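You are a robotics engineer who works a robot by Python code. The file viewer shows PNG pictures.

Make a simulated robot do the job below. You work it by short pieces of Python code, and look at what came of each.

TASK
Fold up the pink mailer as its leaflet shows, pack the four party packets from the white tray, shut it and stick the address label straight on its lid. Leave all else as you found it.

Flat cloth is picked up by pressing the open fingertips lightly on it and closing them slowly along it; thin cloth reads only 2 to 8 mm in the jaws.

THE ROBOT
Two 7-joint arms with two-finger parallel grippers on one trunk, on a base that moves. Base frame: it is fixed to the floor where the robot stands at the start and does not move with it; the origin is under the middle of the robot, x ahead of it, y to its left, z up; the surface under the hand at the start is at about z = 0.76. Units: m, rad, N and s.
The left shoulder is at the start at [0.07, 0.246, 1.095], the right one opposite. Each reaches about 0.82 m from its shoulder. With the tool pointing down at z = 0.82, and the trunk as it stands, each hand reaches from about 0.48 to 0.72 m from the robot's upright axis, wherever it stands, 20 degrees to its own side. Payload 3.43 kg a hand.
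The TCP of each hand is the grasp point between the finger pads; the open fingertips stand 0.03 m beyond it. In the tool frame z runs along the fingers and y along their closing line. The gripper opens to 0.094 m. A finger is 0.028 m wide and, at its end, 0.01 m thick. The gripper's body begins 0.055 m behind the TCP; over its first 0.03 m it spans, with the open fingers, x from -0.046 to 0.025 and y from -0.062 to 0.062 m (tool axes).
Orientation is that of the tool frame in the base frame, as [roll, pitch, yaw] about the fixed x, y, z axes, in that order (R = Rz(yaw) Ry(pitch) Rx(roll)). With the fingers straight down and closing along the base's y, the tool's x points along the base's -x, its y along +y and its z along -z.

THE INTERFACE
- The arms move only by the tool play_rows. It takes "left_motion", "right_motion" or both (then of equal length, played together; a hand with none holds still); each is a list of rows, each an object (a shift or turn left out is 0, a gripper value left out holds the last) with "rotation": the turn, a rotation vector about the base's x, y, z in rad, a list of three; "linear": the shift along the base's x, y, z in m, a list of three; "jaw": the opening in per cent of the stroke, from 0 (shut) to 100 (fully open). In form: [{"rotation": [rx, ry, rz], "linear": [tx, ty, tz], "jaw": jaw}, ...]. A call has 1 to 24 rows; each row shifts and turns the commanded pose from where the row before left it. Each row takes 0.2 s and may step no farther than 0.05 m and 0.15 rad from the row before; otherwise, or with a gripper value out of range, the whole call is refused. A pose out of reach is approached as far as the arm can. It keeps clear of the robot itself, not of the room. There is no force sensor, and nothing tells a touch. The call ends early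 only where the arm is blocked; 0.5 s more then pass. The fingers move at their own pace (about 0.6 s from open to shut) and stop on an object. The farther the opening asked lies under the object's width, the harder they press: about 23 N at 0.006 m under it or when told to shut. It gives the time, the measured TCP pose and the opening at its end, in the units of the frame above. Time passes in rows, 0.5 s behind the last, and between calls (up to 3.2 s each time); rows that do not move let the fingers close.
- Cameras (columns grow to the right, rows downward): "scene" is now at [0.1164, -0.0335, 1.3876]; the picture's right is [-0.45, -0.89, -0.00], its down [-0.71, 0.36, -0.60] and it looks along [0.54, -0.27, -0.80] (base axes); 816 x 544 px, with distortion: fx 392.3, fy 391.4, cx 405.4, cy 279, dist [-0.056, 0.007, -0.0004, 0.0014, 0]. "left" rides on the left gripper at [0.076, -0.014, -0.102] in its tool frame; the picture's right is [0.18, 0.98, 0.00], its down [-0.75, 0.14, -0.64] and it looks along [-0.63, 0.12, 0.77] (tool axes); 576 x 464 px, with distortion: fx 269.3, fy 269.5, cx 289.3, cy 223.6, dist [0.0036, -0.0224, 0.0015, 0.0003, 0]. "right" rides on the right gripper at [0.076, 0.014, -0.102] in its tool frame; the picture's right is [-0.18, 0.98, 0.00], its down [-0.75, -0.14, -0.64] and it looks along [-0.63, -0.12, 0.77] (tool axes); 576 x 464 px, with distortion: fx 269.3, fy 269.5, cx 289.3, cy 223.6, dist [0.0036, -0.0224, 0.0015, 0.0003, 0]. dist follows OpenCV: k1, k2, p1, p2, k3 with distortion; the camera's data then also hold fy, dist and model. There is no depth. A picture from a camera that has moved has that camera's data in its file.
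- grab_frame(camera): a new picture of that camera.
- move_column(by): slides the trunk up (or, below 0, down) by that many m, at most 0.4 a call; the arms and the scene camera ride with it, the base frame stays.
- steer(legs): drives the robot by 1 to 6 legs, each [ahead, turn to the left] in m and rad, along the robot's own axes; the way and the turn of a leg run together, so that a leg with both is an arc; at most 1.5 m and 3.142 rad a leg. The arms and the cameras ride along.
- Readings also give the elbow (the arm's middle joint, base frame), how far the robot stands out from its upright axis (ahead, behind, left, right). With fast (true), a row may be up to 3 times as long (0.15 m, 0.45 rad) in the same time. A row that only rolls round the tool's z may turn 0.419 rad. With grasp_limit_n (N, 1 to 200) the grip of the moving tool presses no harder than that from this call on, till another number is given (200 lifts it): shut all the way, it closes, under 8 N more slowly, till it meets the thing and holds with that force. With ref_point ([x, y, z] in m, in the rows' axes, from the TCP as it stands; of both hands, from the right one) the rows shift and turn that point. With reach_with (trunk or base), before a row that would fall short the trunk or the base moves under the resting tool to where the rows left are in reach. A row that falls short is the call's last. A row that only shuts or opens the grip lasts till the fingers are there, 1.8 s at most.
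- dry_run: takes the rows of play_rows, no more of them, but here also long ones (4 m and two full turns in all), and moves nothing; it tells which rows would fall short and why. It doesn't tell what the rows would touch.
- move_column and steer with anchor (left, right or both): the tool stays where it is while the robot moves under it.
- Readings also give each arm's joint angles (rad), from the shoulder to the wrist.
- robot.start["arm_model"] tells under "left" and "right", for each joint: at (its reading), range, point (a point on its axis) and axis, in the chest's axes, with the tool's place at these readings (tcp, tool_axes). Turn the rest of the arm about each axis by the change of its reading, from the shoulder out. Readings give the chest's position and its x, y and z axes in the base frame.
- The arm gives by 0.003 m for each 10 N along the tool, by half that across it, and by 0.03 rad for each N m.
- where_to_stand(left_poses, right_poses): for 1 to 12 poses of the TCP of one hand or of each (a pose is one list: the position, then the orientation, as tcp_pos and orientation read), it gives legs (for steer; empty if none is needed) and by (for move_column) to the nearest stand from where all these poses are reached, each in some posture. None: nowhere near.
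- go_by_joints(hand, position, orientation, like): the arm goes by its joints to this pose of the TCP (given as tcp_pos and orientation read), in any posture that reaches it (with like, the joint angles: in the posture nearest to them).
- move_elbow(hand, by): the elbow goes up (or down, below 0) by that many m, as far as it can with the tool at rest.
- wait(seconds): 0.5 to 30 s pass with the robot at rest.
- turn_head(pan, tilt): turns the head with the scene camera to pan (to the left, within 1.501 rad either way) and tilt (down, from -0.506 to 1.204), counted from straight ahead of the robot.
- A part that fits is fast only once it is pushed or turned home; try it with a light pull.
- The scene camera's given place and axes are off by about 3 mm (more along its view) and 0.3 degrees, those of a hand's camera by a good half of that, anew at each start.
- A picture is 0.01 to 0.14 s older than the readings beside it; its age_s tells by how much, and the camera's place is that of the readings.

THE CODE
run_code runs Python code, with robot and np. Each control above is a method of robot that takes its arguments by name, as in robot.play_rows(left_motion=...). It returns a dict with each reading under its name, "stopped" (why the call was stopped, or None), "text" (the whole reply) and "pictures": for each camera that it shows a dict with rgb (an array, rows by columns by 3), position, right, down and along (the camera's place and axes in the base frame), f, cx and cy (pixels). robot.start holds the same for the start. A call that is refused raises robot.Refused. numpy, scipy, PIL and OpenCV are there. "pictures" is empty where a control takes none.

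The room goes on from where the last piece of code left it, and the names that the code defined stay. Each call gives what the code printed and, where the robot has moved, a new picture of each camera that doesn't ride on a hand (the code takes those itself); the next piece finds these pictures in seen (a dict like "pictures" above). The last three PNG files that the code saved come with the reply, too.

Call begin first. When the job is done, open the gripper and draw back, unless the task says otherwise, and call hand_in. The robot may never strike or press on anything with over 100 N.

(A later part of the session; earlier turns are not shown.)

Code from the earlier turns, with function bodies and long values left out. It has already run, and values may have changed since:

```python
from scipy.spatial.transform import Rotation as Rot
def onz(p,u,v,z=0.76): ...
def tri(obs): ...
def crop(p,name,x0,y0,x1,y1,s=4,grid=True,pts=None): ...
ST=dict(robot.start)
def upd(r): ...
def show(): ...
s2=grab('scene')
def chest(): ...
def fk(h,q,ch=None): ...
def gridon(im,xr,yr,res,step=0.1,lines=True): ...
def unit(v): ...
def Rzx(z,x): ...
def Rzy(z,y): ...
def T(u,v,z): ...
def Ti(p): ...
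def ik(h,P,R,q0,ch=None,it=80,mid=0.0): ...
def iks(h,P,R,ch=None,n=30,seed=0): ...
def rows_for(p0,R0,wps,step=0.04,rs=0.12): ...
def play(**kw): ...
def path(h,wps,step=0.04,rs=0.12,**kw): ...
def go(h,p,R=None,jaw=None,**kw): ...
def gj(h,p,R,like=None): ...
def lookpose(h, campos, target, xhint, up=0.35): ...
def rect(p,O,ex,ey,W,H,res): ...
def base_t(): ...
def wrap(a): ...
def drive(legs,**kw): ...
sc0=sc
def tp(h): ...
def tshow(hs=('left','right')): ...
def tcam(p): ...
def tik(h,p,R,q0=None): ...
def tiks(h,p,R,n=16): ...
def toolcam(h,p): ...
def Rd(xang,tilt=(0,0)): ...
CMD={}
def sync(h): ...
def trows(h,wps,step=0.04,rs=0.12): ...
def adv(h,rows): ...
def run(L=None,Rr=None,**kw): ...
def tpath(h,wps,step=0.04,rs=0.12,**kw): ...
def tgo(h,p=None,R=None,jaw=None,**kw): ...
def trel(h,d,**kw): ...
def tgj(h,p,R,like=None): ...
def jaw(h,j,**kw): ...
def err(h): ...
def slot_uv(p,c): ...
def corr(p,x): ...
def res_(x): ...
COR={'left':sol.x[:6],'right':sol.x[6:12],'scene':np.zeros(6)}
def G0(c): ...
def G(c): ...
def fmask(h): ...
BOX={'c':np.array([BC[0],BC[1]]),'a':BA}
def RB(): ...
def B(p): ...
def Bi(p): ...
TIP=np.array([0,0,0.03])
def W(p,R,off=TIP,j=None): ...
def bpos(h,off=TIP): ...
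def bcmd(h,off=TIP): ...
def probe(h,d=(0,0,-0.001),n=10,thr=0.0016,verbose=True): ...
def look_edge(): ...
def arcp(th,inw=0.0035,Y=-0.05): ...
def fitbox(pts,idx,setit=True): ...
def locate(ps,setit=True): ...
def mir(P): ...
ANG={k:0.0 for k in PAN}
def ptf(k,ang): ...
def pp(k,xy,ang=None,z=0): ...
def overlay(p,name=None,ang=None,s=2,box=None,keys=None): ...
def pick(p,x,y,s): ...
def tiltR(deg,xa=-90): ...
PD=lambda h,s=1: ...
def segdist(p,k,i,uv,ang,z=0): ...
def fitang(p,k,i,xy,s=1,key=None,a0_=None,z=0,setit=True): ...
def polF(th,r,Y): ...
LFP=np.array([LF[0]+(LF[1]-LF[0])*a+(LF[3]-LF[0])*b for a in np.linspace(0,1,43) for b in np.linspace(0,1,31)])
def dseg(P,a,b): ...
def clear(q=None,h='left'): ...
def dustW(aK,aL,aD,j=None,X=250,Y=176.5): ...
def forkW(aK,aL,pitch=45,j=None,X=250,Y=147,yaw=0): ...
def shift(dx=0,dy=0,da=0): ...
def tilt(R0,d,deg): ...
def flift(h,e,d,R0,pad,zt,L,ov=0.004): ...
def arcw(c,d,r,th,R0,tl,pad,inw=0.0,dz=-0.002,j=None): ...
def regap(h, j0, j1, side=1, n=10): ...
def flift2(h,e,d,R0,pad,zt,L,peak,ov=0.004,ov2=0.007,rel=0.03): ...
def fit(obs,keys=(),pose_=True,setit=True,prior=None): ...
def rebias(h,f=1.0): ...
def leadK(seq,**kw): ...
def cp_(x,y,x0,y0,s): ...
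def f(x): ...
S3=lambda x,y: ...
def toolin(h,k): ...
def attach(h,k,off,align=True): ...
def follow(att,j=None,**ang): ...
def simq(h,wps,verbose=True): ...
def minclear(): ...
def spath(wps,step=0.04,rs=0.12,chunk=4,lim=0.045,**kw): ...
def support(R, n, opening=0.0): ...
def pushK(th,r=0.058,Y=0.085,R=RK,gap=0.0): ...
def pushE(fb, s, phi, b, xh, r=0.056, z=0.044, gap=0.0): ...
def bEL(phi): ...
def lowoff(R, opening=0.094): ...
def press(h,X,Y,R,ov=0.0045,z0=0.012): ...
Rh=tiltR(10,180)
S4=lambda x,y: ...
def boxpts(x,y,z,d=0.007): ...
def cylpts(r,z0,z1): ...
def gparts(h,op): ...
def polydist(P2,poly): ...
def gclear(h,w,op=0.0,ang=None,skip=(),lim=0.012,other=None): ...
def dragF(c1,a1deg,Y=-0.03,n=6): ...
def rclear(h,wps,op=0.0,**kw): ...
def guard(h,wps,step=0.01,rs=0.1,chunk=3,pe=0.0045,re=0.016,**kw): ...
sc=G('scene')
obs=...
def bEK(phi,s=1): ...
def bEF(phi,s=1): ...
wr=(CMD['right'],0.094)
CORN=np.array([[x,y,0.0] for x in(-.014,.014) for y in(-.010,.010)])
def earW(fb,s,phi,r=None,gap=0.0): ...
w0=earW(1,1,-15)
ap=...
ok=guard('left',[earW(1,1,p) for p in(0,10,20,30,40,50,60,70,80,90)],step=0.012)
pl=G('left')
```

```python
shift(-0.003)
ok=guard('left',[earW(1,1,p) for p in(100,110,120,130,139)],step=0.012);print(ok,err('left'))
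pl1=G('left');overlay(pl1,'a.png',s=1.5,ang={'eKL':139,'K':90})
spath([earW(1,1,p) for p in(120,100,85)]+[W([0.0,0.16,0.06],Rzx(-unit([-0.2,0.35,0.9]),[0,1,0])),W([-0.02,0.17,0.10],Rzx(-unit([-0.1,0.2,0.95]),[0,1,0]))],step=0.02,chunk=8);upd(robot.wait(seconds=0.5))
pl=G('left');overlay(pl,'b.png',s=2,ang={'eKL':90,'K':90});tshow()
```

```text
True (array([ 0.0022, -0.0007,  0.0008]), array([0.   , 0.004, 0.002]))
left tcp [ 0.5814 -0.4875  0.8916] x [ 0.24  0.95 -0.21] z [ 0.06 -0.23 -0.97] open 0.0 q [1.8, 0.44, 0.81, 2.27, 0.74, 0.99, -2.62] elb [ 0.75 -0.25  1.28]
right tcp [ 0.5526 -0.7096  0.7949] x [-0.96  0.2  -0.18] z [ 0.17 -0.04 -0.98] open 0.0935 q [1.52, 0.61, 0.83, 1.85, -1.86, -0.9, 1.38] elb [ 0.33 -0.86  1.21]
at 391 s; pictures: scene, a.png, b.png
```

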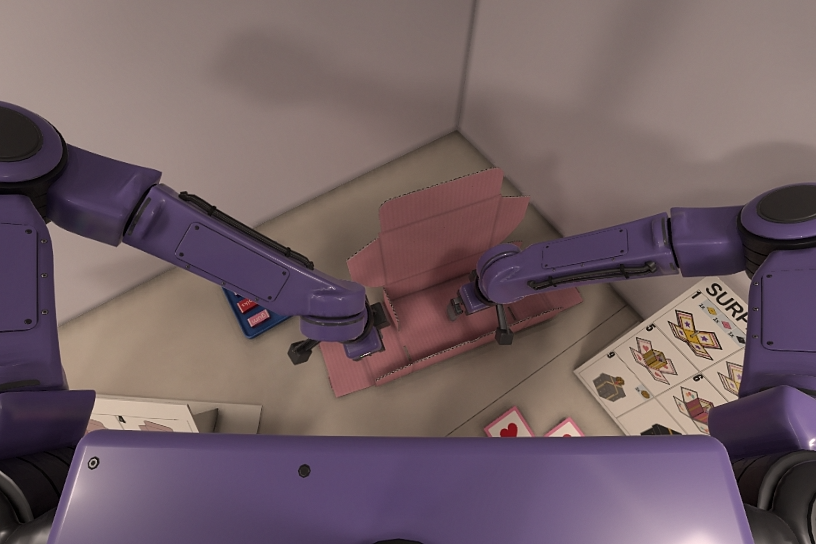

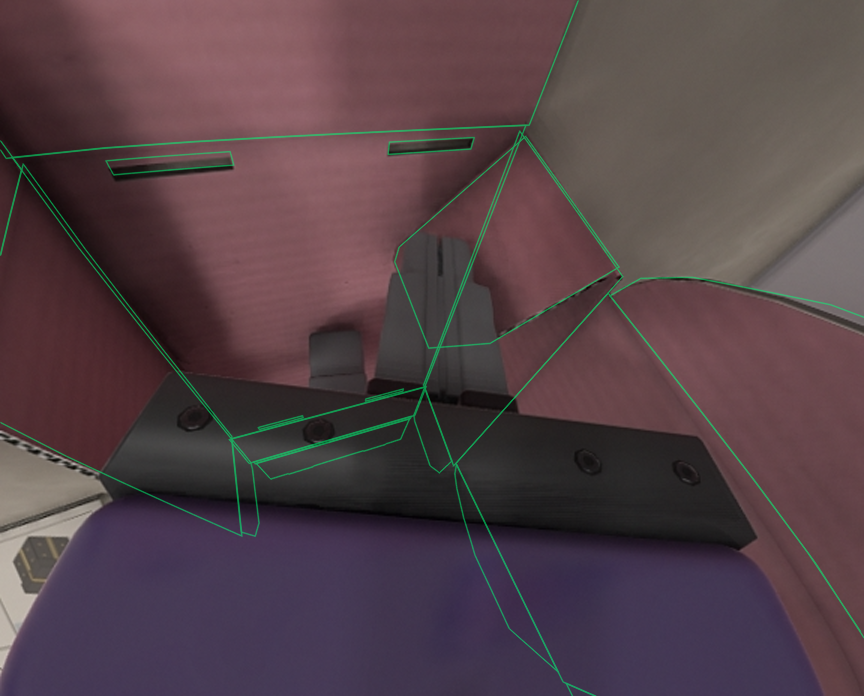

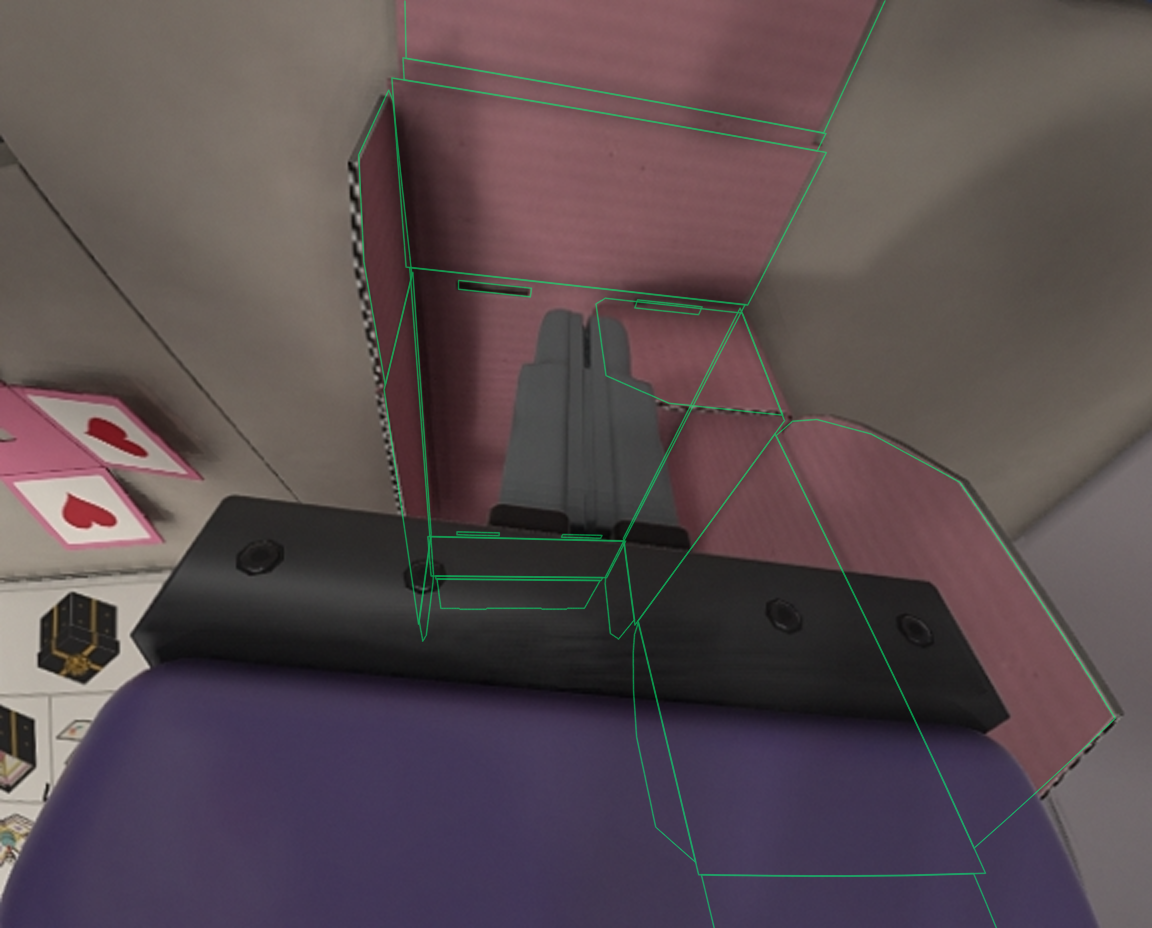

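```python
ANG.update(eKL=90,K=89,F=87.5,eFL=0)
w0=earW(-1,1,-15)
ap=[W([-0.11,0.18,0.09],Rzx(-unit(bEF(0)),[0,1,0])),W([-0.112,0.175,0.04],Rzx(-unit(bEF(0)),[0,1,0])),w0]
rclear('left',ap);wv=simq('left',ap+[earW(-1,1,p) for p in(0,45,90,120,139)])
for p in (75,90,105,120,139): print(p,gclear('left',earW(-1,1,p),0,{'eFL':p},skip=('table','base','sL','eFL'),other=(CMD['right'],0.094)))
```

```text
[-0.11  0.18  0.09] {}
[-0.112  0.175  0.04 ] {}
[-0.108  0.172  0.01 ] {'f+:table': 11, 'f-:table': 9}
[ 0.492 -0.459  0.882] [ 1.7   0.16  0.87  2.35  0.6   1.28 -2.35] e 0.0 clr 0.14 wrist [0.47, -0.43, 1.07] elb [0.72, -0.33, 1.26]
[ 0.489 -0.464  0.832] [ 1.58  0.1   0.79  2.22  0.5   1.24 -2.31] e 0.0 clr 0.134 wrist [0.47, -0.44, 1.02] elb [0.72, -0.34, 1.22]
[ 0.492 -0.467  0.802] [ 1.51  0.07  0.75  2.12  0.48  1.21 -2.31] e 0.0 clr 0.128 wrist [0.47, -0.44, 0.99] elb [0.71, -0.34, 1.2]
[ 0.51  -0.465  0.802] [ 1.53  0.13  0.73  2.13  0.47  1.16 -2.33] e 0.0 clr 0.122 wrist [0.49, -0.44, 0.99] elb [0.72, -0.33, 1.21]
[ 0.548 -0.477  0.806] [ 1.58  0.22  0.72  2.11  0.5   1.06 -2.39] e 0.0 clr 0.123 wrist [0.53, -0.44, 0.99] elb [0.73, -0.31, 1.22]
[ 0.563 -0.519  0.816] [ 1.6   0.2   0.78  2.02  0.6   0.99 -2.46] e 0.0 clr 0.144 wrist [0.54, -0.48, 1.0] elb [0.73, -0.31, 1.23]
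[ 0.559 -0.543  0.822] [ 1.6   0.14  0.81  1.97  0.63  1.02 -2.48] e 0.0 clr 0.145 wrist [0.54, -0.5, 1.01] elb [0.72, -0.33, 1.23]
[ 0.548 -0.559  0.822] [ 1.58  0.08  0.83  1.93  0.63  1.05 -2.47] e 0.0 clr 0.145 wrist [0.52, -0.51, 1.0] elb [0.71, -0.35, 1.22]
75 {}
90 {}
105 {}
120 {}
139 {}
at 391 s; pictures: none, as the robot has not moved
```

```python
ap=[W([-0.07,0.215,0.085],Rzx(-unit([0,0.1,1]),[0,1,0])),W([-0.105,0.215,0.05],Rzx(-unit(bEF(0)),[0,1,0])),W([-0.112,0.18,0.02],Rzx(-unit(bEF(0)),[0,1,0])),w0]
rclear('left',ap)
rows=trows('left',ap);t=robot.dry_run(left_motion=rows[:24])['text'];print(t)
if 'every row' in t:
    spath(ap,step=0.03,chunk=8);rebias('left',0.7)
    ok=guard('left',[earW(-1,1,p) for p in(0,10,20,30,40,50,60,70,80,90,100,110,120,130,139)],step=0.012);print(ok,err('left'))
    pl1=G('left');overlay(pl1,'a.png',s=1.5,ang={'eFL':139})
    if ok:
        spath([earW(-1,1,p) for p in(120,100,85)]+[W([-0.02,0.16,0.06],Rzx(-unit([-0.1,0.2,0.95]),[0,1,0])),W([0.0,0.17,0.10],Rd(90))],step=0.02,chunk=8);upd(robot.wait(seconds=0.5))
        pl=G('left');overlay(pl,'b.png',s=2,ang={'eFL':90});tshow()
```

```text
[-0.07   0.215  0.085] {}
[-0.105  0.215  0.05 ] {}
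[-0.112  0.18   0.02 ] {}
[-0.108  0.172  0.01 ] {'f+:table': 11, 'f-:table': 9}
every row is in reach
True (array([0.    , 0.0007, 0.0005]), array([-0.006,  0.006, -0.002]))
left tcp [ 0.6007 -0.4968  0.8913] x [ 0.22  0.98 -0.  ] z [-0. -0. -1.] open 0.0 q [1.84, 0.34, 0.84, 2.08, 1.21, 1.05, -2.96] elb [ 0.74 -0.27  1.29]
right tcp [ 0.5523 -0.7097  0.7944] x [-0.96  0.21 -0.18] z [ 0.17 -0.04 -0.98] open 0.0938 q [1.52, 0.62, 0.84, 1.86, -1.85, -0.91, 1.39] elb [ 0.33 -0.86  1.21]
at 402 s; pictures: scene, a.png, b.png
```

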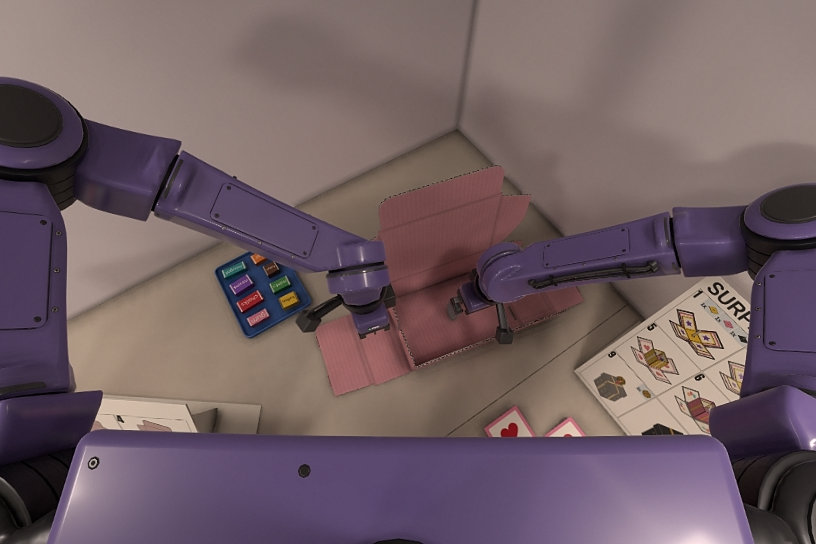

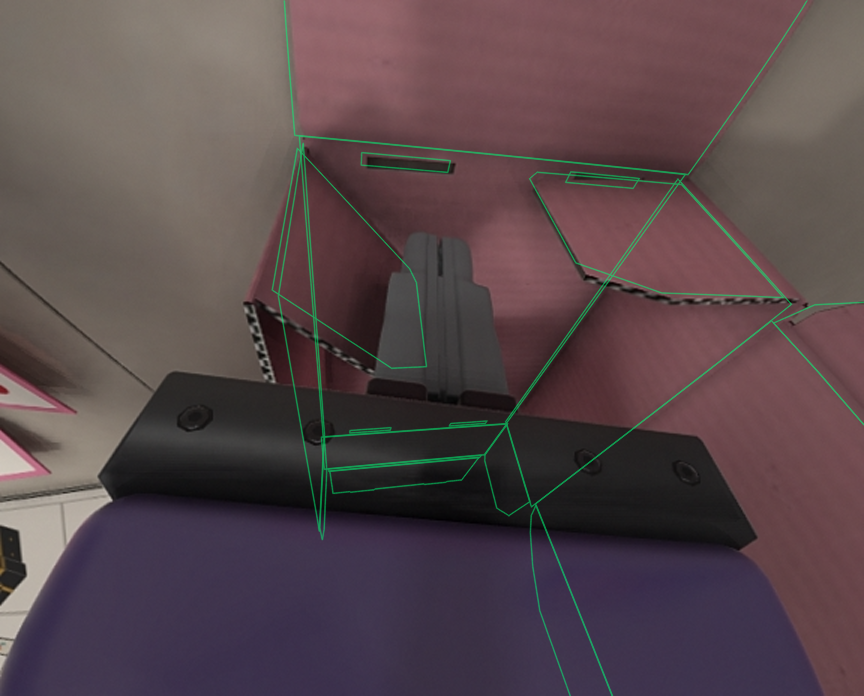

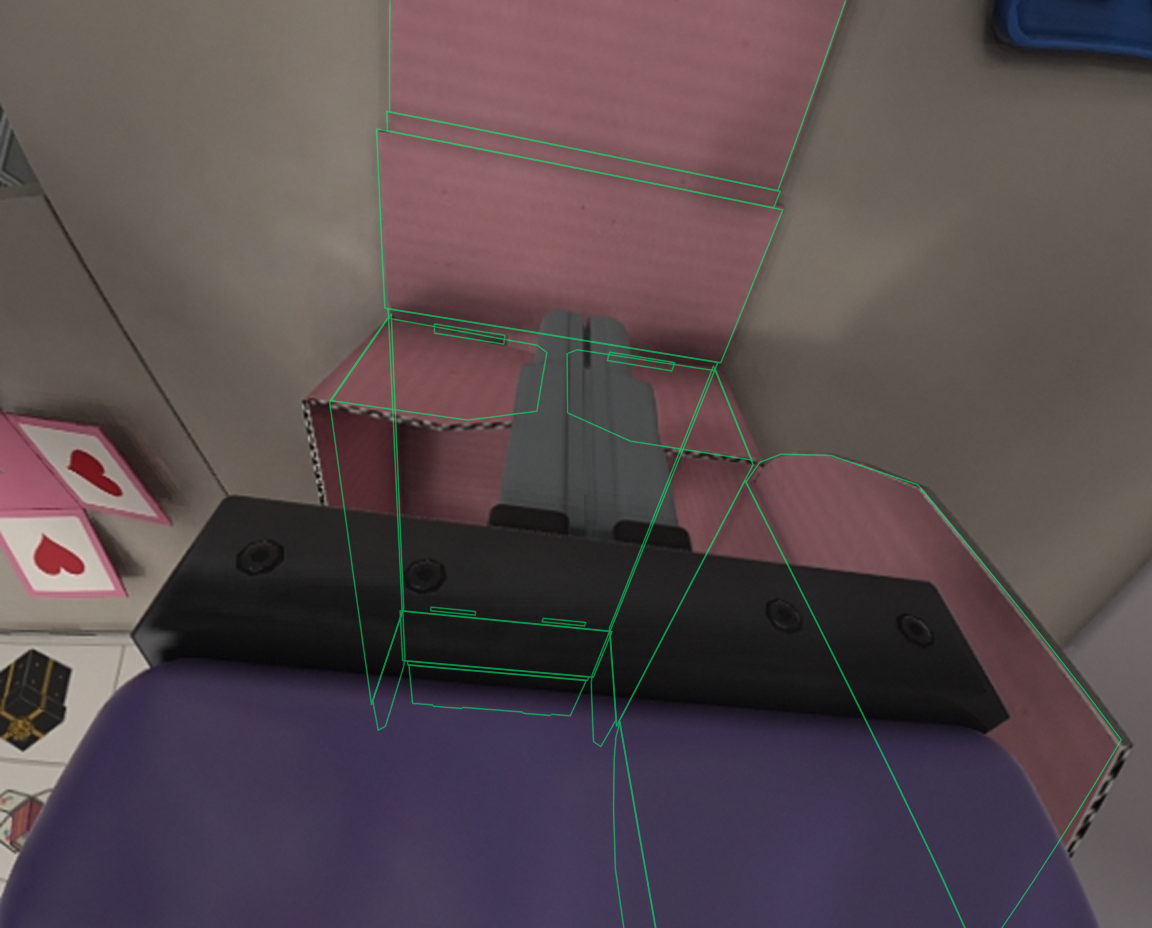

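```python
ANG.update(eFL=90,F=80)
sc=G('scene');s0c=corr(tcam(sc0),COR['scene']);s2c=corr(tcam(s2),COR['scene'])
crop(sc,'a.png',560,250,816,440,s=4)
SB=onz(s0c,556.5,364.5,0.761);STL,e=tri([(s0c,666,251),(s2c,721/1.4,87/1.4)]);STR_=None;print(SB,STL,e)
SBR=onz(s2c,906/1.4,360/1.4,0.761);print(SBR)
LFP2=np.array([SB+(SBR-SB)*a+(STL-SB)*b for a in np.linspace(0,1,43) for b in np.linspace(0,1,31)])
LFP1=LFP.copy();LFP=np.vstack([LFP1,LFP2])
def minclear(h='left'):
    c=clear(None,h);return float(min(c['up'],c['fore'],c['hand'],c['cam']))
print(clear(None,'right'))
```

```text
[ 0.3395 -0.7942  0.761 ] [ 0.3395 -0.9427  1.0247] [array([-1.1, -0.1]), array([ 0.7, -0.2])]
[-0.0824 -0.8011  0.761 ]
{'up': np.float64(0.132), 'fore': np.float64(0.126), 'hand': np.float64(0.17), 'cam': np.float64(0.173), 'wrist': [0.52, -0.7, 0.98], 'elb': [0.32, -0.86, 1.2]}
at 402 s; pictures: a.png
```

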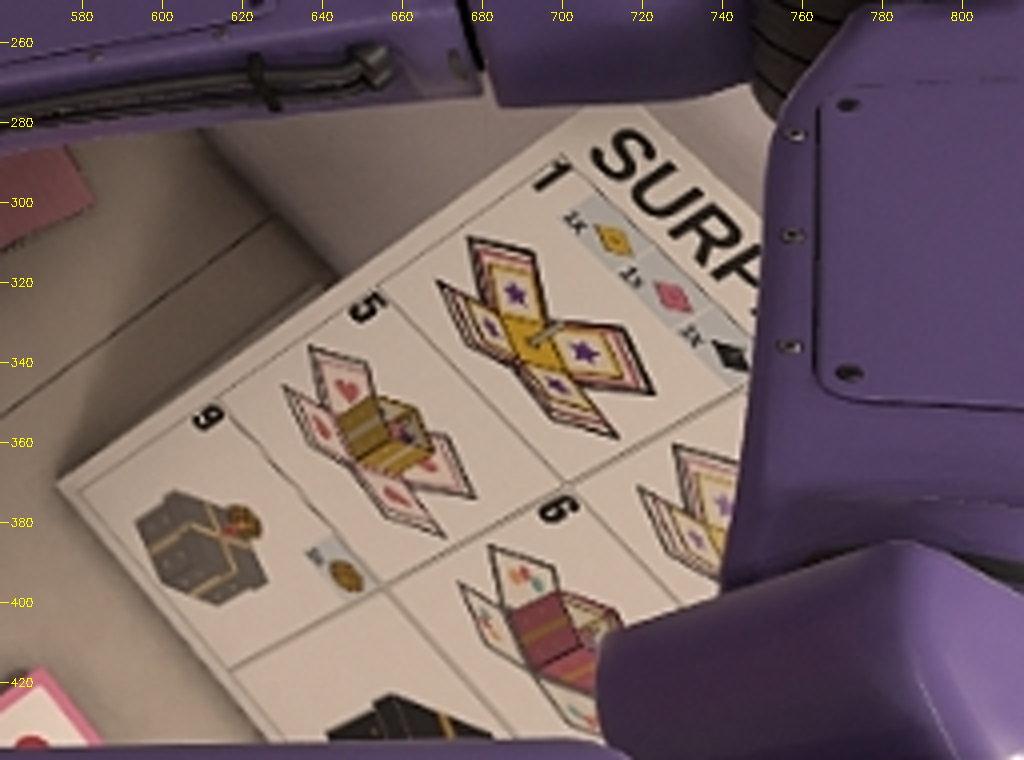

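```python
def runh(h,rows,**kw): run(*([rows,None] if h=='left' else [None,rows]),**kw)
def sp(h,wps,step=0.035,rs=0.12,chunk=6,lim=0.04,**kw):
    rows=trows(h,wps,step,rs);m0=minclear(h)
    for i in range(0,len(rows),chunk):
        runh(h,rows[i:i+chunk],**kw);m=minclear(h)
        if m<lim and m<m0: raise RuntimeError('near leaflet %s'%clear(None,h))
        m0=m
def guard(h,wps,step=0.01,rs=0.1,chunk=3,pe=0.0045,re=0.016,**kw):
    rows=trows(h,wps,step,rs);e0,r0=err(h);m0=minclear(h)
    for i in range(0,len(rows),chunk):
        runh(h,rows[i:i+chunk],**kw);e,r=err(h)
        if np.linalg.norm(e-e0)>pe or np.linalg.norm(r)>re: print('GUARD stop at row',i+chunk,'of',len(rows),e,r,bpos(h).round(4));return False
        m=minclear(h)
        if m<0.04 and m<m0: print('GUARD leaflet',clear(None,h));return False
        m0=m
    return True
keep=(BOX['c'].copy(),BOX['a'])
for c,a in [((0.55,-0.59),-10),((0.58,-0.585),-20)]:
    BOX['c']=np.array(c);BOX['a']=np.radians(a);print('==',c,a)
    wps=[W([0,-0.15,0.12],Rd(-90))]+[earW(1,-1,p) for p in(-15,20,60,100,139)]+[earW(-1,-1,p) for p in(-15,20,60,100,139)]
    simq('right',wps)
    print([gclear('right',w,0,skip=('table','base','sR','pR','iR','eKR','eFR')) for w in wps[1:3]])
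BOX['c'],BOX['a']=keep
```

```text
== (0.55, -0.59) -10
[ 0.524 -0.738  0.913] [ 1.87  0.79  0.83  2.05 -1.29 -1.19 -0.46] e 0.0002 clr 0.162 wrist [0.52, -0.74, 1.1] elb [0.28, -0.88, 1.28]
[ 0.627 -0.797  0.803] [ 1.2   0.41  1.25  0.7  -0.3  -1.55 -1.44] e 0.0 clr 0.098 wrist [0.63, -0.92, 0.95] elb [0.36, -0.81, 1.13]
[ 0.589 -0.798  0.804] [ 1.23  0.62  1.22  1.03 -0.4  -1.37 -1.49] e 0.0 clr 0.06 wrist [0.58, -0.92, 0.95] elb [0.31, -0.85, 1.14]
[ 0.551 -0.773  0.809] [ 1.24  0.93  1.21  1.54 -0.74 -0.86 -1.67] e 0.0 clr 0.031 wrist [0.5, -0.87, 0.96] elb [0.23, -0.88, 1.16]
[ 0.541 -0.729  0.82 ] [ 1.4   1.    0.98  1.88 -1.42 -0.42 -1.27] e 0.0 clr 0.065 wrist [0.46, -0.8, 0.98] elb [0.22, -0.89, 1.19]
[ 0.555 -0.693  0.823] [ 1.44  0.89  0.95  1.97 -2.03 -0.52 -0.53] e 0.0 clr 0.095 wrist [0.47, -0.74, 0.99] elb [0.25, -0.88, 1.19]
[ 0.408 -0.743  0.802] [ 1.52  1.2   0.75  2.18 -2.02 -0.85 -0.51] e 0.0 clr 0.018 wrist [0.38, -0.76, 0.99] elb [0.16, -0.89, 1.21]
[ 0.441 -0.757  0.804] [ 1.55  1.11  0.78  2.08 -1.86 -0.81 -0.62] e 0.0 clr 0.034 wrist [0.41, -0.78, 0.99] elb [0.18, -0.89, 1.21]
[ 0.479 -0.749  0.808] [ 1.55  1.    0.82  2.01 -1.74 -0.79 -0.65] e 0.0 clr 0.071 wrist [0.45, -0.77, 0.99] elb [0.22, -0.89, 1.21]
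[ 0.497 -0.716  0.819] [ 1.55  0.93  0.85  2.03 -1.72 -0.79 -0.57] e 0.0 clr 0.1 wrist [0.46, -0.75, 1.0] elb [0.24, -0.89, 1.21]
[ 0.496 -0.68   0.822] [ 1.51  0.9   0.87  2.11 -1.91 -0.81 -0.36] e 0.0 clr 0.112 wrist [0.45, -0.71, 1.0] elb [0.25, -0.89, 1.2]
[{'wrist:wallR': 19}, {'wrist:wallR': 20}]
== (0.58, -0.585) -20
[ 0.529 -0.726  0.913] [ 1.86  0.75  0.84  2.05 -1.29 -1.19 -0.25] e 0.0 clr 0.166 wrist [0.53, -0.73, 1.1] elb [0.29, -0.87, 1.28]
[ 0.62  -0.803  0.803] [ 1.2   0.54  1.28  0.89 -0.38 -1.37 -1.36] e 0.0001 clr 0.07 wrist [0.6, -0.92, 0.95] elb [0.33, -0.84, 1.13]
[ 0.582 -0.796  0.804] [ 1.22  0.73  1.25  1.17 -0.48 -1.2  -1.39] e 0.0 clr 0.042 wrist [0.56, -0.91, 0.95] elb [0.29, -0.86, 1.15]
[ 0.549 -0.766  0.809] [ 1.24  0.99  1.19  1.64 -0.89 -0.69 -1.49] e 0.0 clr 0.033 wrist [0.48, -0.86, 0.96] elb [0.22, -0.88, 1.17]
[ 0.547 -0.72   0.82 ] [ 1.43  0.98  0.93  1.94 -1.92 -0.37 -0.65] e 0.0 clr 0.077 wrist [0.46, -0.77, 0.98] elb [0.22, -0.89, 1.19]
[ 0.567 -0.687  0.823] [ 1.31  0.89  1.08  1.99 -2.21 -0.66 -0.19] e 0.0001 clr 0.094 wrist [0.48, -0.72, 0.99] elb [0.25, -0.88, 1.17]
[ 0.414 -0.711  0.802] [ 1.35  1.16  0.9   2.24 -2.13 -0.98 -0.16] e 0.0 clr 0.047 wrist [0.38, -0.72, 0.99] elb [0.17, -0.88, 1.19]
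[ 0.444 -0.731  0.804] [ 1.39  1.11  0.93  2.14 -1.99 -0.92 -0.28] e 0.0 clr 0.044 wrist [0.41, -0.74, 0.99] elb [0.18, -0.89, 1.19]
[ 0.482 -0.729  0.808] [ 1.41  1.02  0.97  2.05 -1.87 -0.89 -0.33] e 0.0 clr 0.072 wrist [0.44, -0.75, 0.99] elb [0.21, -0.89, 1.19]
[ 0.506 -0.7    0.819] [ 1.41  0.93  1.    2.05 -1.84 -0.9  -0.27] e 0.0 clr 0.101 wrist [0.47, -0.73, 1.0] elb [0.24, -0.88, 1.19]
[ 0.511 -0.665  0.822] [ 1.38  0.87  1.02  2.11 -1.98 -0.94 -0.08] e 0.0 clr 0.103 wrist [0.46, -0.69, 1.0] elb [0.25, -0.88, 1.18]
[{'wrist:wallR': 15}, {'wrist:wallR': 24}]
at 402 s; pictures: none, as the robot has not moved
```

```python
def elbow_up(h,q,dz,ch=None):
    P,M,pts,_=fk(h,q,ch);z0=pts[3][2];q=np.array(q,float);R=Rot.from_matrix(M)
    for i in range(200):
        p,m,pts,axs=fk(h,q,ch)
        if pts[3][2]>=z0+dz: break
        J=np.vstack([np.cross(axs,p-pts).T,axs.T]);nv=np.linalg.svd(J)[2][-1]
        g=sum(np.cross(axs[k],pts[3]-pts[k])[2]*nv[k] for k in range(3))
        if abs(g)<1e-3: break
        q,_=ik(h,P,R,q+0.04*np.sign(g)*nv,ch)
    return q
def simq2(h,w0,wps,q0=None,dz=0.0,verbose=True):
    q=np.array(ST[h+'_joint angles'] if q0 is None else q0);sv=(CMD[h],ST[h+'_joint angles'])
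    p0,R0=CMD[h];rv=(w0[1]*R0.inv()).as_rotvec()
    for i in range(1,21): q,e=tik(h,p0+(w0[0]-p0)*i/20,Rot.from_rotvec(rv*i/20)*R0,q)
    if dz: q=elbow_up(h,q,dz)
    CMD[h]=(w0[0],w0[1]);ST[h+'_joint angles']=q
    try: return simq(h,[w0]+list(wps),verbose)
    finally: CMD[h],ST[h+'_joint angles']=sv
print(ST['chest position'])
for c,a in [((0.57,-0.58),-12)]:
    BOX['c']=np.array(c);BOX['a']=np.radians(a);print('==',c,a)
    wps=[earW(1,-1,p) for p in(-15,20,40,60,80,100,139)]+[earW(-1,-1,p) for p in(-15,20,60,100,139)]
    simq2('right',W([0,-0.15,0.12],Rd(-90)),wps,dz=0.12)
BOX['c'],BOX['a']=keep
```

```text
[0.1696, -0.4159, 1.235]
== (0.57, -0.58) -12
[ 0.539 -0.727  0.913] [ 2.27  0.12  0.3   2.01 -0.69 -0.49 -0.94] e 0.0001 clr 0.179 wrist [0.54, -0.73, 1.1] elb [0.38, -0.75, 1.4]
[ 0.64  -0.79   0.803] [ 1.31  0.32  0.9   0.67  0.03 -1.46 -1.54] e 0.0 clr 0.121 wrist [0.64, -0.91, 0.95] elb [0.38, -0.8, 1.14]
[ 0.602 -0.789  0.804] [ 1.41  0.51  0.85  1.02 -0.08 -1.23 -1.63] e 0.0 clr 0.091 wrist [0.59, -0.91, 0.95] elb [0.35, -0.84, 1.17]
[ 0.582 -0.78   0.806] [ 1.47  0.66  0.83  1.29 -0.22 -0.95 -1.79] e 0.0 clr 0.07 wrist [0.55, -0.89, 0.96] elb [0.31, -0.86, 1.19]
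[ 0.564 -0.763  0.809] [ 1.53  0.78  0.79  1.54 -0.39 -0.66 -1.89] e 0.0 clr 0.059 wrist [0.51, -0.86, 0.96] elb [0.28, -0.88, 1.21]
[ 0.556 -0.74   0.814] [ 1.62  0.81  0.68  1.75 -0.6  -0.31 -1.92] e 0.0001 clr 0.07 wrist [0.48, -0.82, 0.97] elb [0.27, -0.88, 1.22]
[ 0.556 -0.718  0.82 ] [ 1.76  0.67  0.49  1.87 -0.7  -0.04 -1.84] e 0.0 clr 0.103 wrist [0.47, -0.78, 0.98] elb [0.3, -0.87, 1.25]
[ 0.571 -0.683  0.823] [ 1.9   0.26  0.31  1.95 -0.58  0.28 -1.75] e 0.0001 clr 0.155 wrist [0.49, -0.73, 0.99] elb [0.39, -0.81, 1.3]
[ 0.423 -0.728  0.802] [ 1.98  0.11  0.    2.18 -0.46  0.36 -1.78] e 0.0 clr 0.036 wrist [0.39, -0.74, 0.99] elb [0.41, -0.78, 1.32]
[ 0.456 -0.743  0.804] [ 1.99  0.18  0.05  2.08 -0.47  0.21 -1.74] e 0.0 clr 0.05 wrist [0.42, -0.76, 0.99] elb [0.4, -0.79, 1.32]
[ 0.493 -0.737  0.808] [ 1.98  0.18  0.12  2.   -0.43  0.09 -1.69] e 0.0 clr 0.086 wrist [0.46, -0.76, 0.99] elb [0.4, -0.79, 1.32]
[ 0.513 -0.704  0.819] [ 2.    0.14  0.19  2.01 -0.39  0.07 -1.65] e 0.0 clr 0.116 wrist [0.48, -0.74, 1.0] elb [0.41, -0.78, 1.33]
[ 0.513 -0.668  0.822] [ 2.02  0.02  0.21  2.08 -0.37  0.22 -1.65] e 0.0 clr 0.131 wrist [0.47, -0.7, 1.0] elb [0.43, -0.75, 1.33]
at 402 s; pictures: none, as the robot has not moved
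```

```python
sp('left',[W([-0.02,0.22,0.16],Rd(135),j=100)])
trel('right',[0,0,0.02],step=0.007)
sp('right',[W([-0.02,-0.04,0.10],Rh),W([-0.086,-0.03,0.10],Rd(-90),j=45)]);jaw('right',45);rebias('right',0.7)
tpath('right',[W([-0.086,-0.03,0.05],Rd(-90)),W([-0.0805,-0.03,0.045],Rd(-90))],step=0.02)
jaw('right',0,grasp_limit_n=15);run(None,[{'linear':[0,0,0]}]*3);print(ST['right_opening'],err('right'))
def dragF(c1,a1deg,Y=-0.03,n=6,z=0.0455):
    c0,a_0=BOX['c'].copy(),BOX['a'];c1=np.array(c1);a_1=np.radians(a1deg);wps=[]
    for t in np.linspace(0,1,n+1)[1:]:
        BOX['c']=c0+(c1-c0)*t;BOX['a']=a_0+(a_1-a_0)*t;wps.append(W([-0.0805,Y,z],Rd(-90)))
    tpath('right',wps,step=0.012)
dragF([0.57,-0.58],-12)
jaw('right',45,grasp_limit_n=200);trel('right',[0,0,0.06])
sp('right',[W([-0.03,-0.17,0.13],Rd(-90),j=0)])
RhL=tiltR(8,180)
sp('left',[W([-0.02,0.10,0.13],RhL),W([-0.015,0.04,0.10],RhL)])
pl=G('left');pr=G('right');overlay(pl,'a.png',s=1.5,ang={'F':88});overlay(pr,'b.png',s=2,ang={'F':88});tshow()
```

```text
0.0064 (array([ 0.0001,  0.0005, -0.0016]), array([ 0.006, -0.003,  0.002]))
left tcp [ 0.5602 -0.5387  0.8942] x [-0.97  0.21 -0.14] z [ 0.14 -0.03 -0.99] open 0.094 q [1.63, 0.2, 1.02, 2.0, 0.88, 1.35, -1.26] elb [ 0.73 -0.32  1.25]
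right tcp [ 0.5054 -0.7386  0.923 ] x [-0.21 -0.98 -0.  ] z [ 0.  0. -1.] open 0.0001 q [1.87, 0.86, 0.82, 2.11, -1.35, -1.2, -0.4] elb [ 0.26 -0.88  1.29]
at 424 s; pictures: scene, a.png, b.png
```

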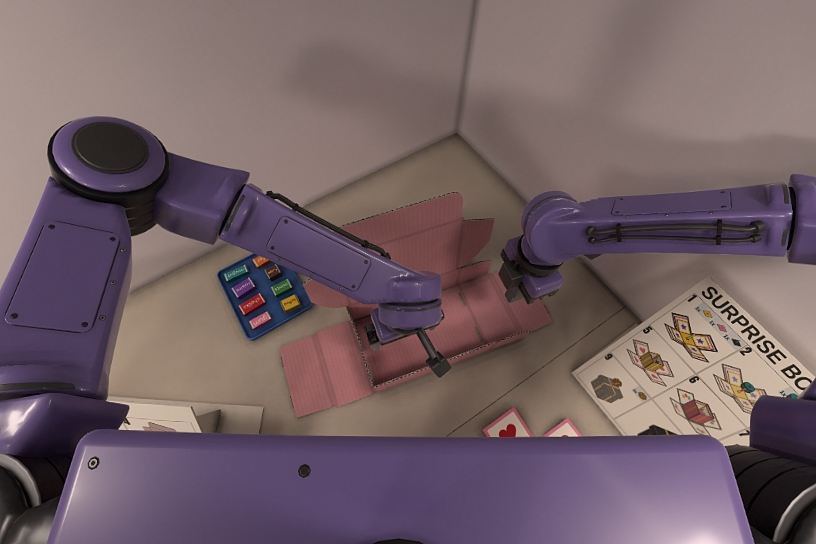

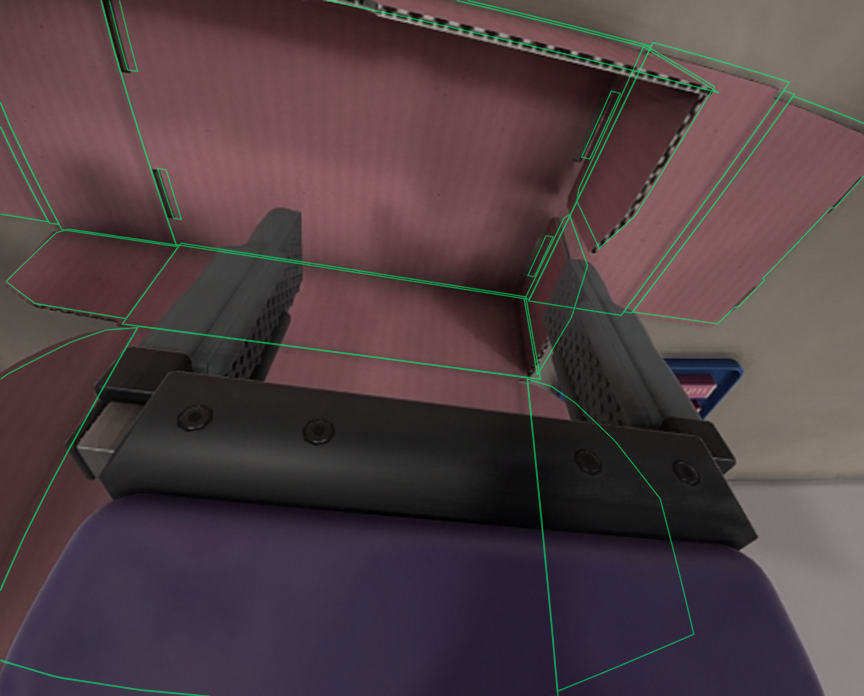

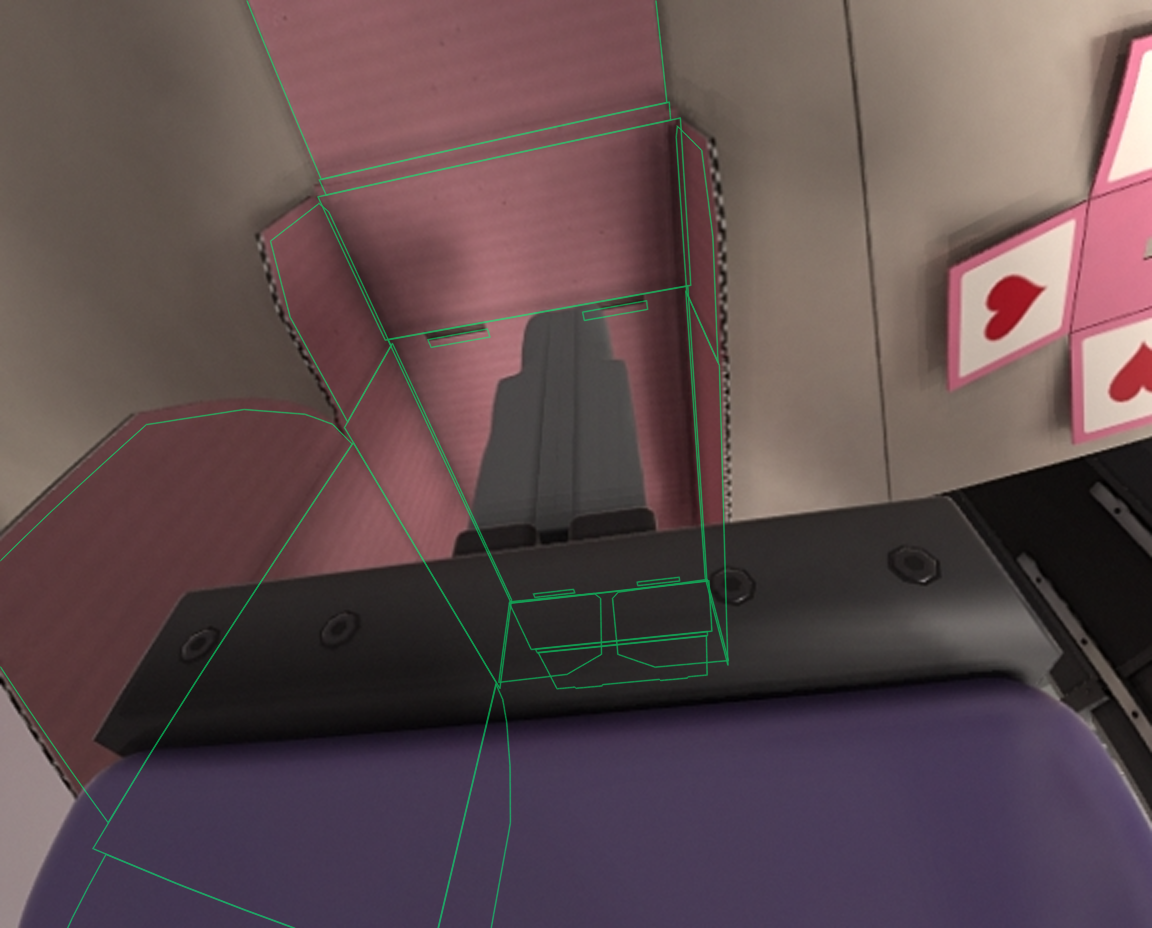

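```python
shift(0.0005,-0.003);ANG['F']=87
press('left',-0.015,0.04,RhL,ov=0.004)
r=upd(robot.move_elbow(hand='right',by=0.10));tshow(['right']);rebias('right',0.5)
w0=earW(1,-1,-15)
ap=[W([0.05,-0.225,0.11],Rzx(-unit([0.0,-0.45,0.89]),[0,-1,0])),W([0.105,-0.21,0.05],Rzx(-unit(bEK(-15,-1)),[0,-1,0])),w0]
rclear('right',ap);simq('right',ap)
rows=trows('right',ap);t=robot.dry_run(right_motion=rows[:24])['text'];print(t)
```

```text
left press [0.0009 0.0002 0.0038] [-0.0141  0.0404 -0.0002]
right tcp [ 0.5054 -0.7361  0.922 ] x [-0.21 -0.98 -0.  ] z [ 0.01  0.   -1.  ] open 0.0001 q [2.21, 0.47, 0.4, 2.11, -1.16, -0.7, -0.58] elb [ 0.32 -0.83  1.38]
[ 0.05  -0.225  0.11 ] {'wrist:wallR': 26, 'cam:wallR': 20}
[ 0.105 -0.21   0.05 ] {'wrist:wallR': -13, 'cam:wallR': 5}
[ 0.109 -0.172  0.017] {'f+:table': 11, 'f-:table': 9, 'wrist:wallR': 23}
[ 0.569 -0.827  0.899] [ 1.74  0.79  0.79  1.48 -0.47 -1.08 -1.44] e 0.0 clr 0.116 wrist [0.55, -0.91, 1.07] elb [0.28, -0.88, 1.26]
[ 0.629 -0.829  0.836] [ 1.31  0.38  0.98  0.63 -0.01 -1.58 -1.51] e 0.0 clr 0.113 wrist [0.63, -0.95, 0.98] elb [0.37, -0.81, 1.16]
[ 0.64  -0.793  0.803] [ 1.24  0.3   0.98  0.58 -0.02 -1.51 -1.53] e 0.0 clr 0.125 wrist [0.64, -0.91, 0.95] elb [0.39, -0.79, 1.14]
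every row is in reach
at 428 s; pictures: scene
```

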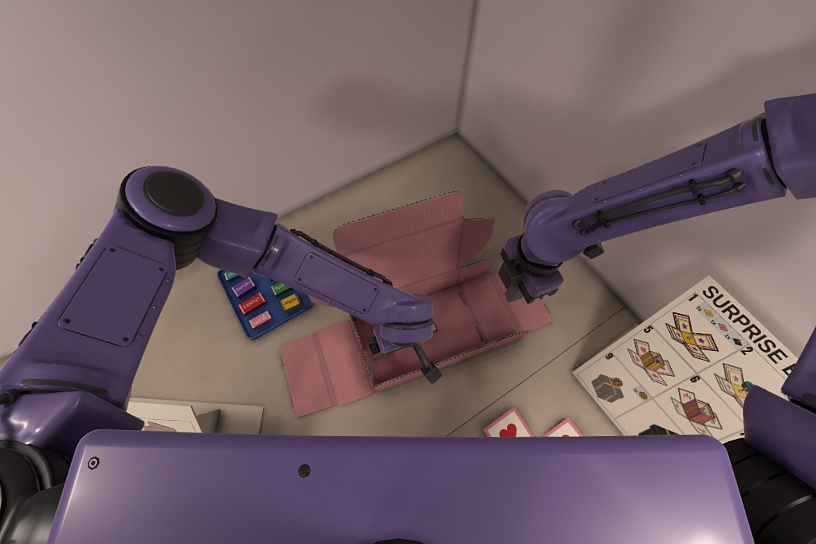

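```python
def bEK(phi,s=1):
    P=np.array([-15,20,50,80,110,145]);Bx=[0.06,0.0,-0.15,-0.3,-0.38,-0.38];By=[0.55,0.55,0.52,0.45,0.38,0.3]
    x=np.interp(phi,P,Bx);y=np.interp(phi,P,By);return np.array([x,s*y,np.sqrt(1-x*x-y*y)])
w0=earW(1,-1,-15)
ap=[W([0.0,-0.215,0.10],Rzx(-unit([0.0,-0.2,0.97]),[0,-1,0])),W([0.04,-0.22,0.04],Rzx(-unit([0.0,-0.25,0.96]),[0,-1,0])),W([0.108,-0.218,0.03],Rzx(-unit([0.0,-0.28,0.96]),[0,-1,0])),W([0.11,-0.195,0.022],Rzx(-unit([0.03,-0.42,0.9]),[0,-1,0])),w0]
def dense(h,wps,n=3):
    out=[];p0,R0=CMD[h]
    for w in wps:
        rv=(w[1]*R0.inv()).as_rotvec()
        out+=[(p0+(w[0]-p0)*t,Rot.from_rotvec(rv*t)*R0) for t in np.linspace(0,1,n+1)[1:]];p0,R0=w[0],w[1]
    return out
rclear('right',dense('right',ap,2),skip=('table',));simq('right',ap)
for p in(0,15,30,45,60,75,90,105,120,139):
    w=earW(1,-1,p);print(p,gclear('right',w,0,{'eKR':p,'K':90},skip=('table','base','sR','pR','iR','eKR'),other=(CMD['left'],0.094)))
```

```text
[-0.015 -0.19   0.115] {}
[ 0.    -0.215  0.1  ] {}
[ 0.02  -0.217  0.07 ] {}
[ 0.04 -0.22  0.04] {}
[ 0.074 -0.219  0.035] {'f+:eKR': 12, 'f-:eKR': 11}
[ 0.108 -0.218  0.03 ] {}
[ 0.109 -0.206  0.026] {}
[ 0.11  -0.195  0.022] {}
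[ 0.109 -0.184  0.019] {}
[ 0.108 -0.172  0.015] {}
[ 0.524 -0.799  0.892] [ 1.98  0.74  0.52  1.82 -0.9  -0.82 -1.09] e 0.0 clr 0.123 wrist [0.52, -0.84, 1.08] elb [0.28, -0.87, 1.31]
[ 0.562 -0.814  0.832] [ 1.69  0.65  0.67  1.51 -0.77 -0.82 -1.28] e 0.0 clr 0.115 wrist [0.55, -0.86, 1.02] elb [0.31, -0.87, 1.25]
[ 0.628 -0.827  0.822] [ 1.52  0.48  0.82  1.14 -0.59 -0.99 -1.39] e 0.0 clr 0.132 wrist [0.62, -0.88, 1.0] elb [0.36, -0.84, 1.21]
[ 0.635 -0.809  0.812] [ 1.4   0.46  0.93  0.99 -0.42 -1.12 -1.48] e 0.0 clr 0.12 wrist [0.62, -0.89, 0.98] elb [0.36, -0.83, 1.19]
[ 0.638 -0.791  0.803] [ 1.3   0.42  1.02  0.85 -0.27 -1.27 -1.54] e 0.0 clr 0.112 wrist [0.63, -0.9, 0.96] elb [0.37, -0.82, 1.16]
0 {}
15 {}
30 {}
45 {}
60 {}
75 {}
90 {}
105 {}
120 {}
139 {}
at 428 s; pictures: none, as the robot has not moved
```

```python
sp('right',ap,step=0.03,chunk=5);rebias('right',0.7);tshow(['right'])
ok=guard('right',[earW(1,-1,p) for p in(0,10,20,30,40,50,60,70,80,90,100,110,120,130,139)],step=0.012);print(ok,err('right'),minclear('right'))
pr1=G('right');overlay(pr1,'a.png',s=1.5,ang={'eKR':139})
if ok:
    sp('right',[earW(1,-1,p) for p in(120,100,85)]+[W([0.0,-0.16,0.06],Rzx(-unit([-0.2,-0.3,0.93]),[0,-1,0])),W([-0.02,-0.17,0.10],Rzx(-unit([-0.05,-0.1,0.99]),[0,-1,0]))],step=0.02,chunk=5);upd(robot.wait(seconds=0.5))
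    pr=G('right');overlay(pr,'b.png',s=2,ang={'eKR':90});tshow()
```

```text
right tcp [ 0.6349 -0.7931  0.8039] x [-0.21 -0.81 -0.55] z [ 0.06  0.55 -0.83] open 0.0001 q [1.31, 0.42, 0.99, 0.86, -0.25, -1.25, -1.56] elb [ 0.37 -0.82  1.16]
GUARD stop at row 3 of 20 [ 0.0037 -0.0012 -0.0002] [ 0.002  0.    -0.   ] [ 0.0858 -0.1797  0.0154]
False (array([ 0.0037, -0.0012, -0.0002]), array([ 0.002,  0.   , -0.   ])) 0.092
at 434 s; pictures: scene, a.png
```

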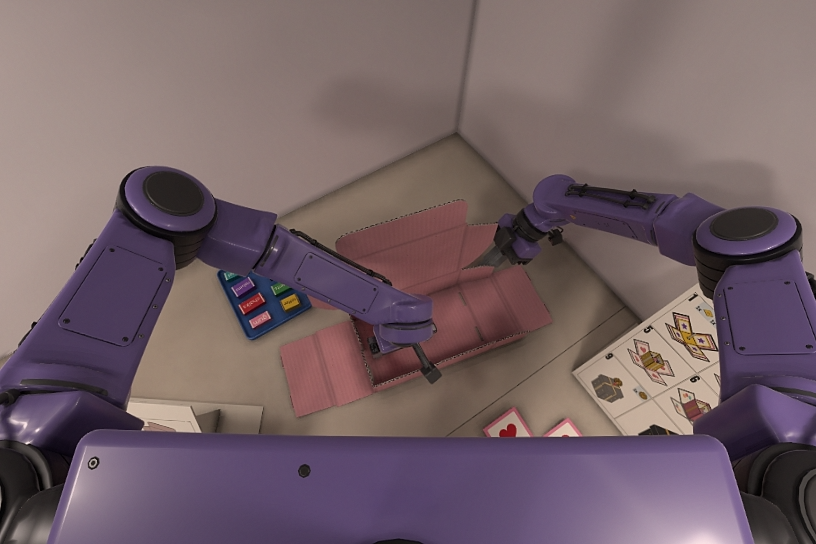

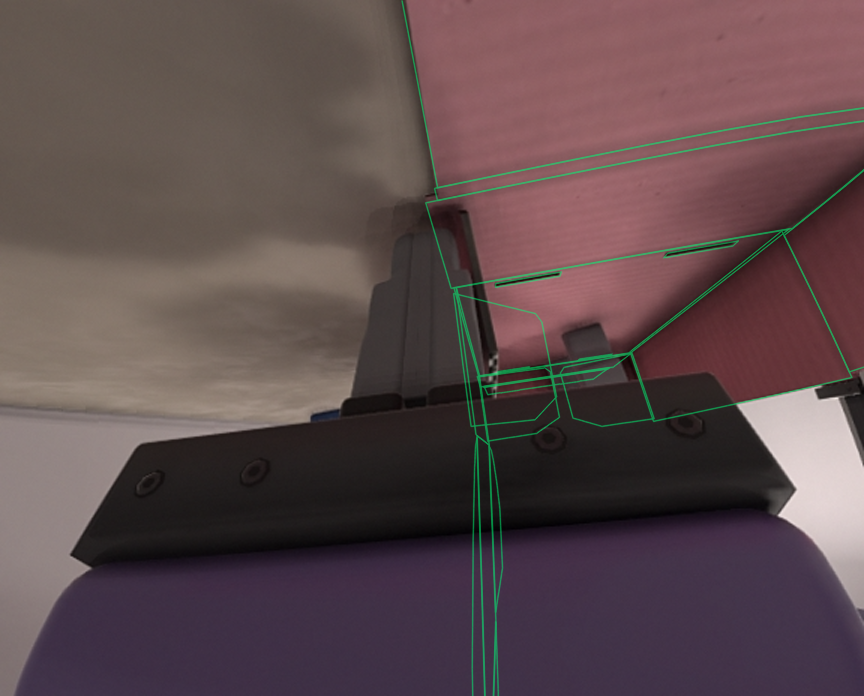

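```python
ok=guard('right',[earW(1,-1,p) for p in(20,30,40,50,60,70,80,90,100,110,120,130,139)],step=0.012,pe=0.006);print(ok,err('right'),minclear('right'))
pr1=G('right');overlay(pr1,'a.png',s=1.5,ang={'eKR':139})
if ok:
    sp('right',[earW(1,-1,p) for p in(120,100,85)]+[W([0.0,-0.16,0.06],Rzx(-unit([-0.2,-0.3,0.93]),[0,-1,0])),W([-0.02,-0.17,0.10],Rzx(-unit([-0.05,-0.1,0.99]),[0,-1,0]))],step=0.02,chunk=5);upd(robot.wait(seconds=0.5))
    pr=G('right');overlay(pr,'b.png',s=2,ang={'eKR':90});tshow()
```

```text
True (array([ 0.0019, -0.0019,  0.0008]), array([ 0.002, -0.004,  0.002])) 0.156
left tcp [ 0.5724 -0.5427  0.794 ] x [-0.97  0.21 -0.14] z [ 0.14 -0.03 -0.99] open 0.0939 q [1.43, 0.13, 0.9, 1.76, 0.78, 1.19, -1.24] elb [ 0.72 -0.33  1.19]
right tcp [ 0.5141 -0.7491  0.8929] x [-0.2  -0.97 -0.1 ] z [ 0.07  0.09 -0.99] open 0.0001 q [2.13, 0.49, 0.35, 2.03, -1.15, -0.53, -0.77] elb [ 0.33 -0.83  1.36]
at 444 s; pictures: scene, a.png, b.png
```

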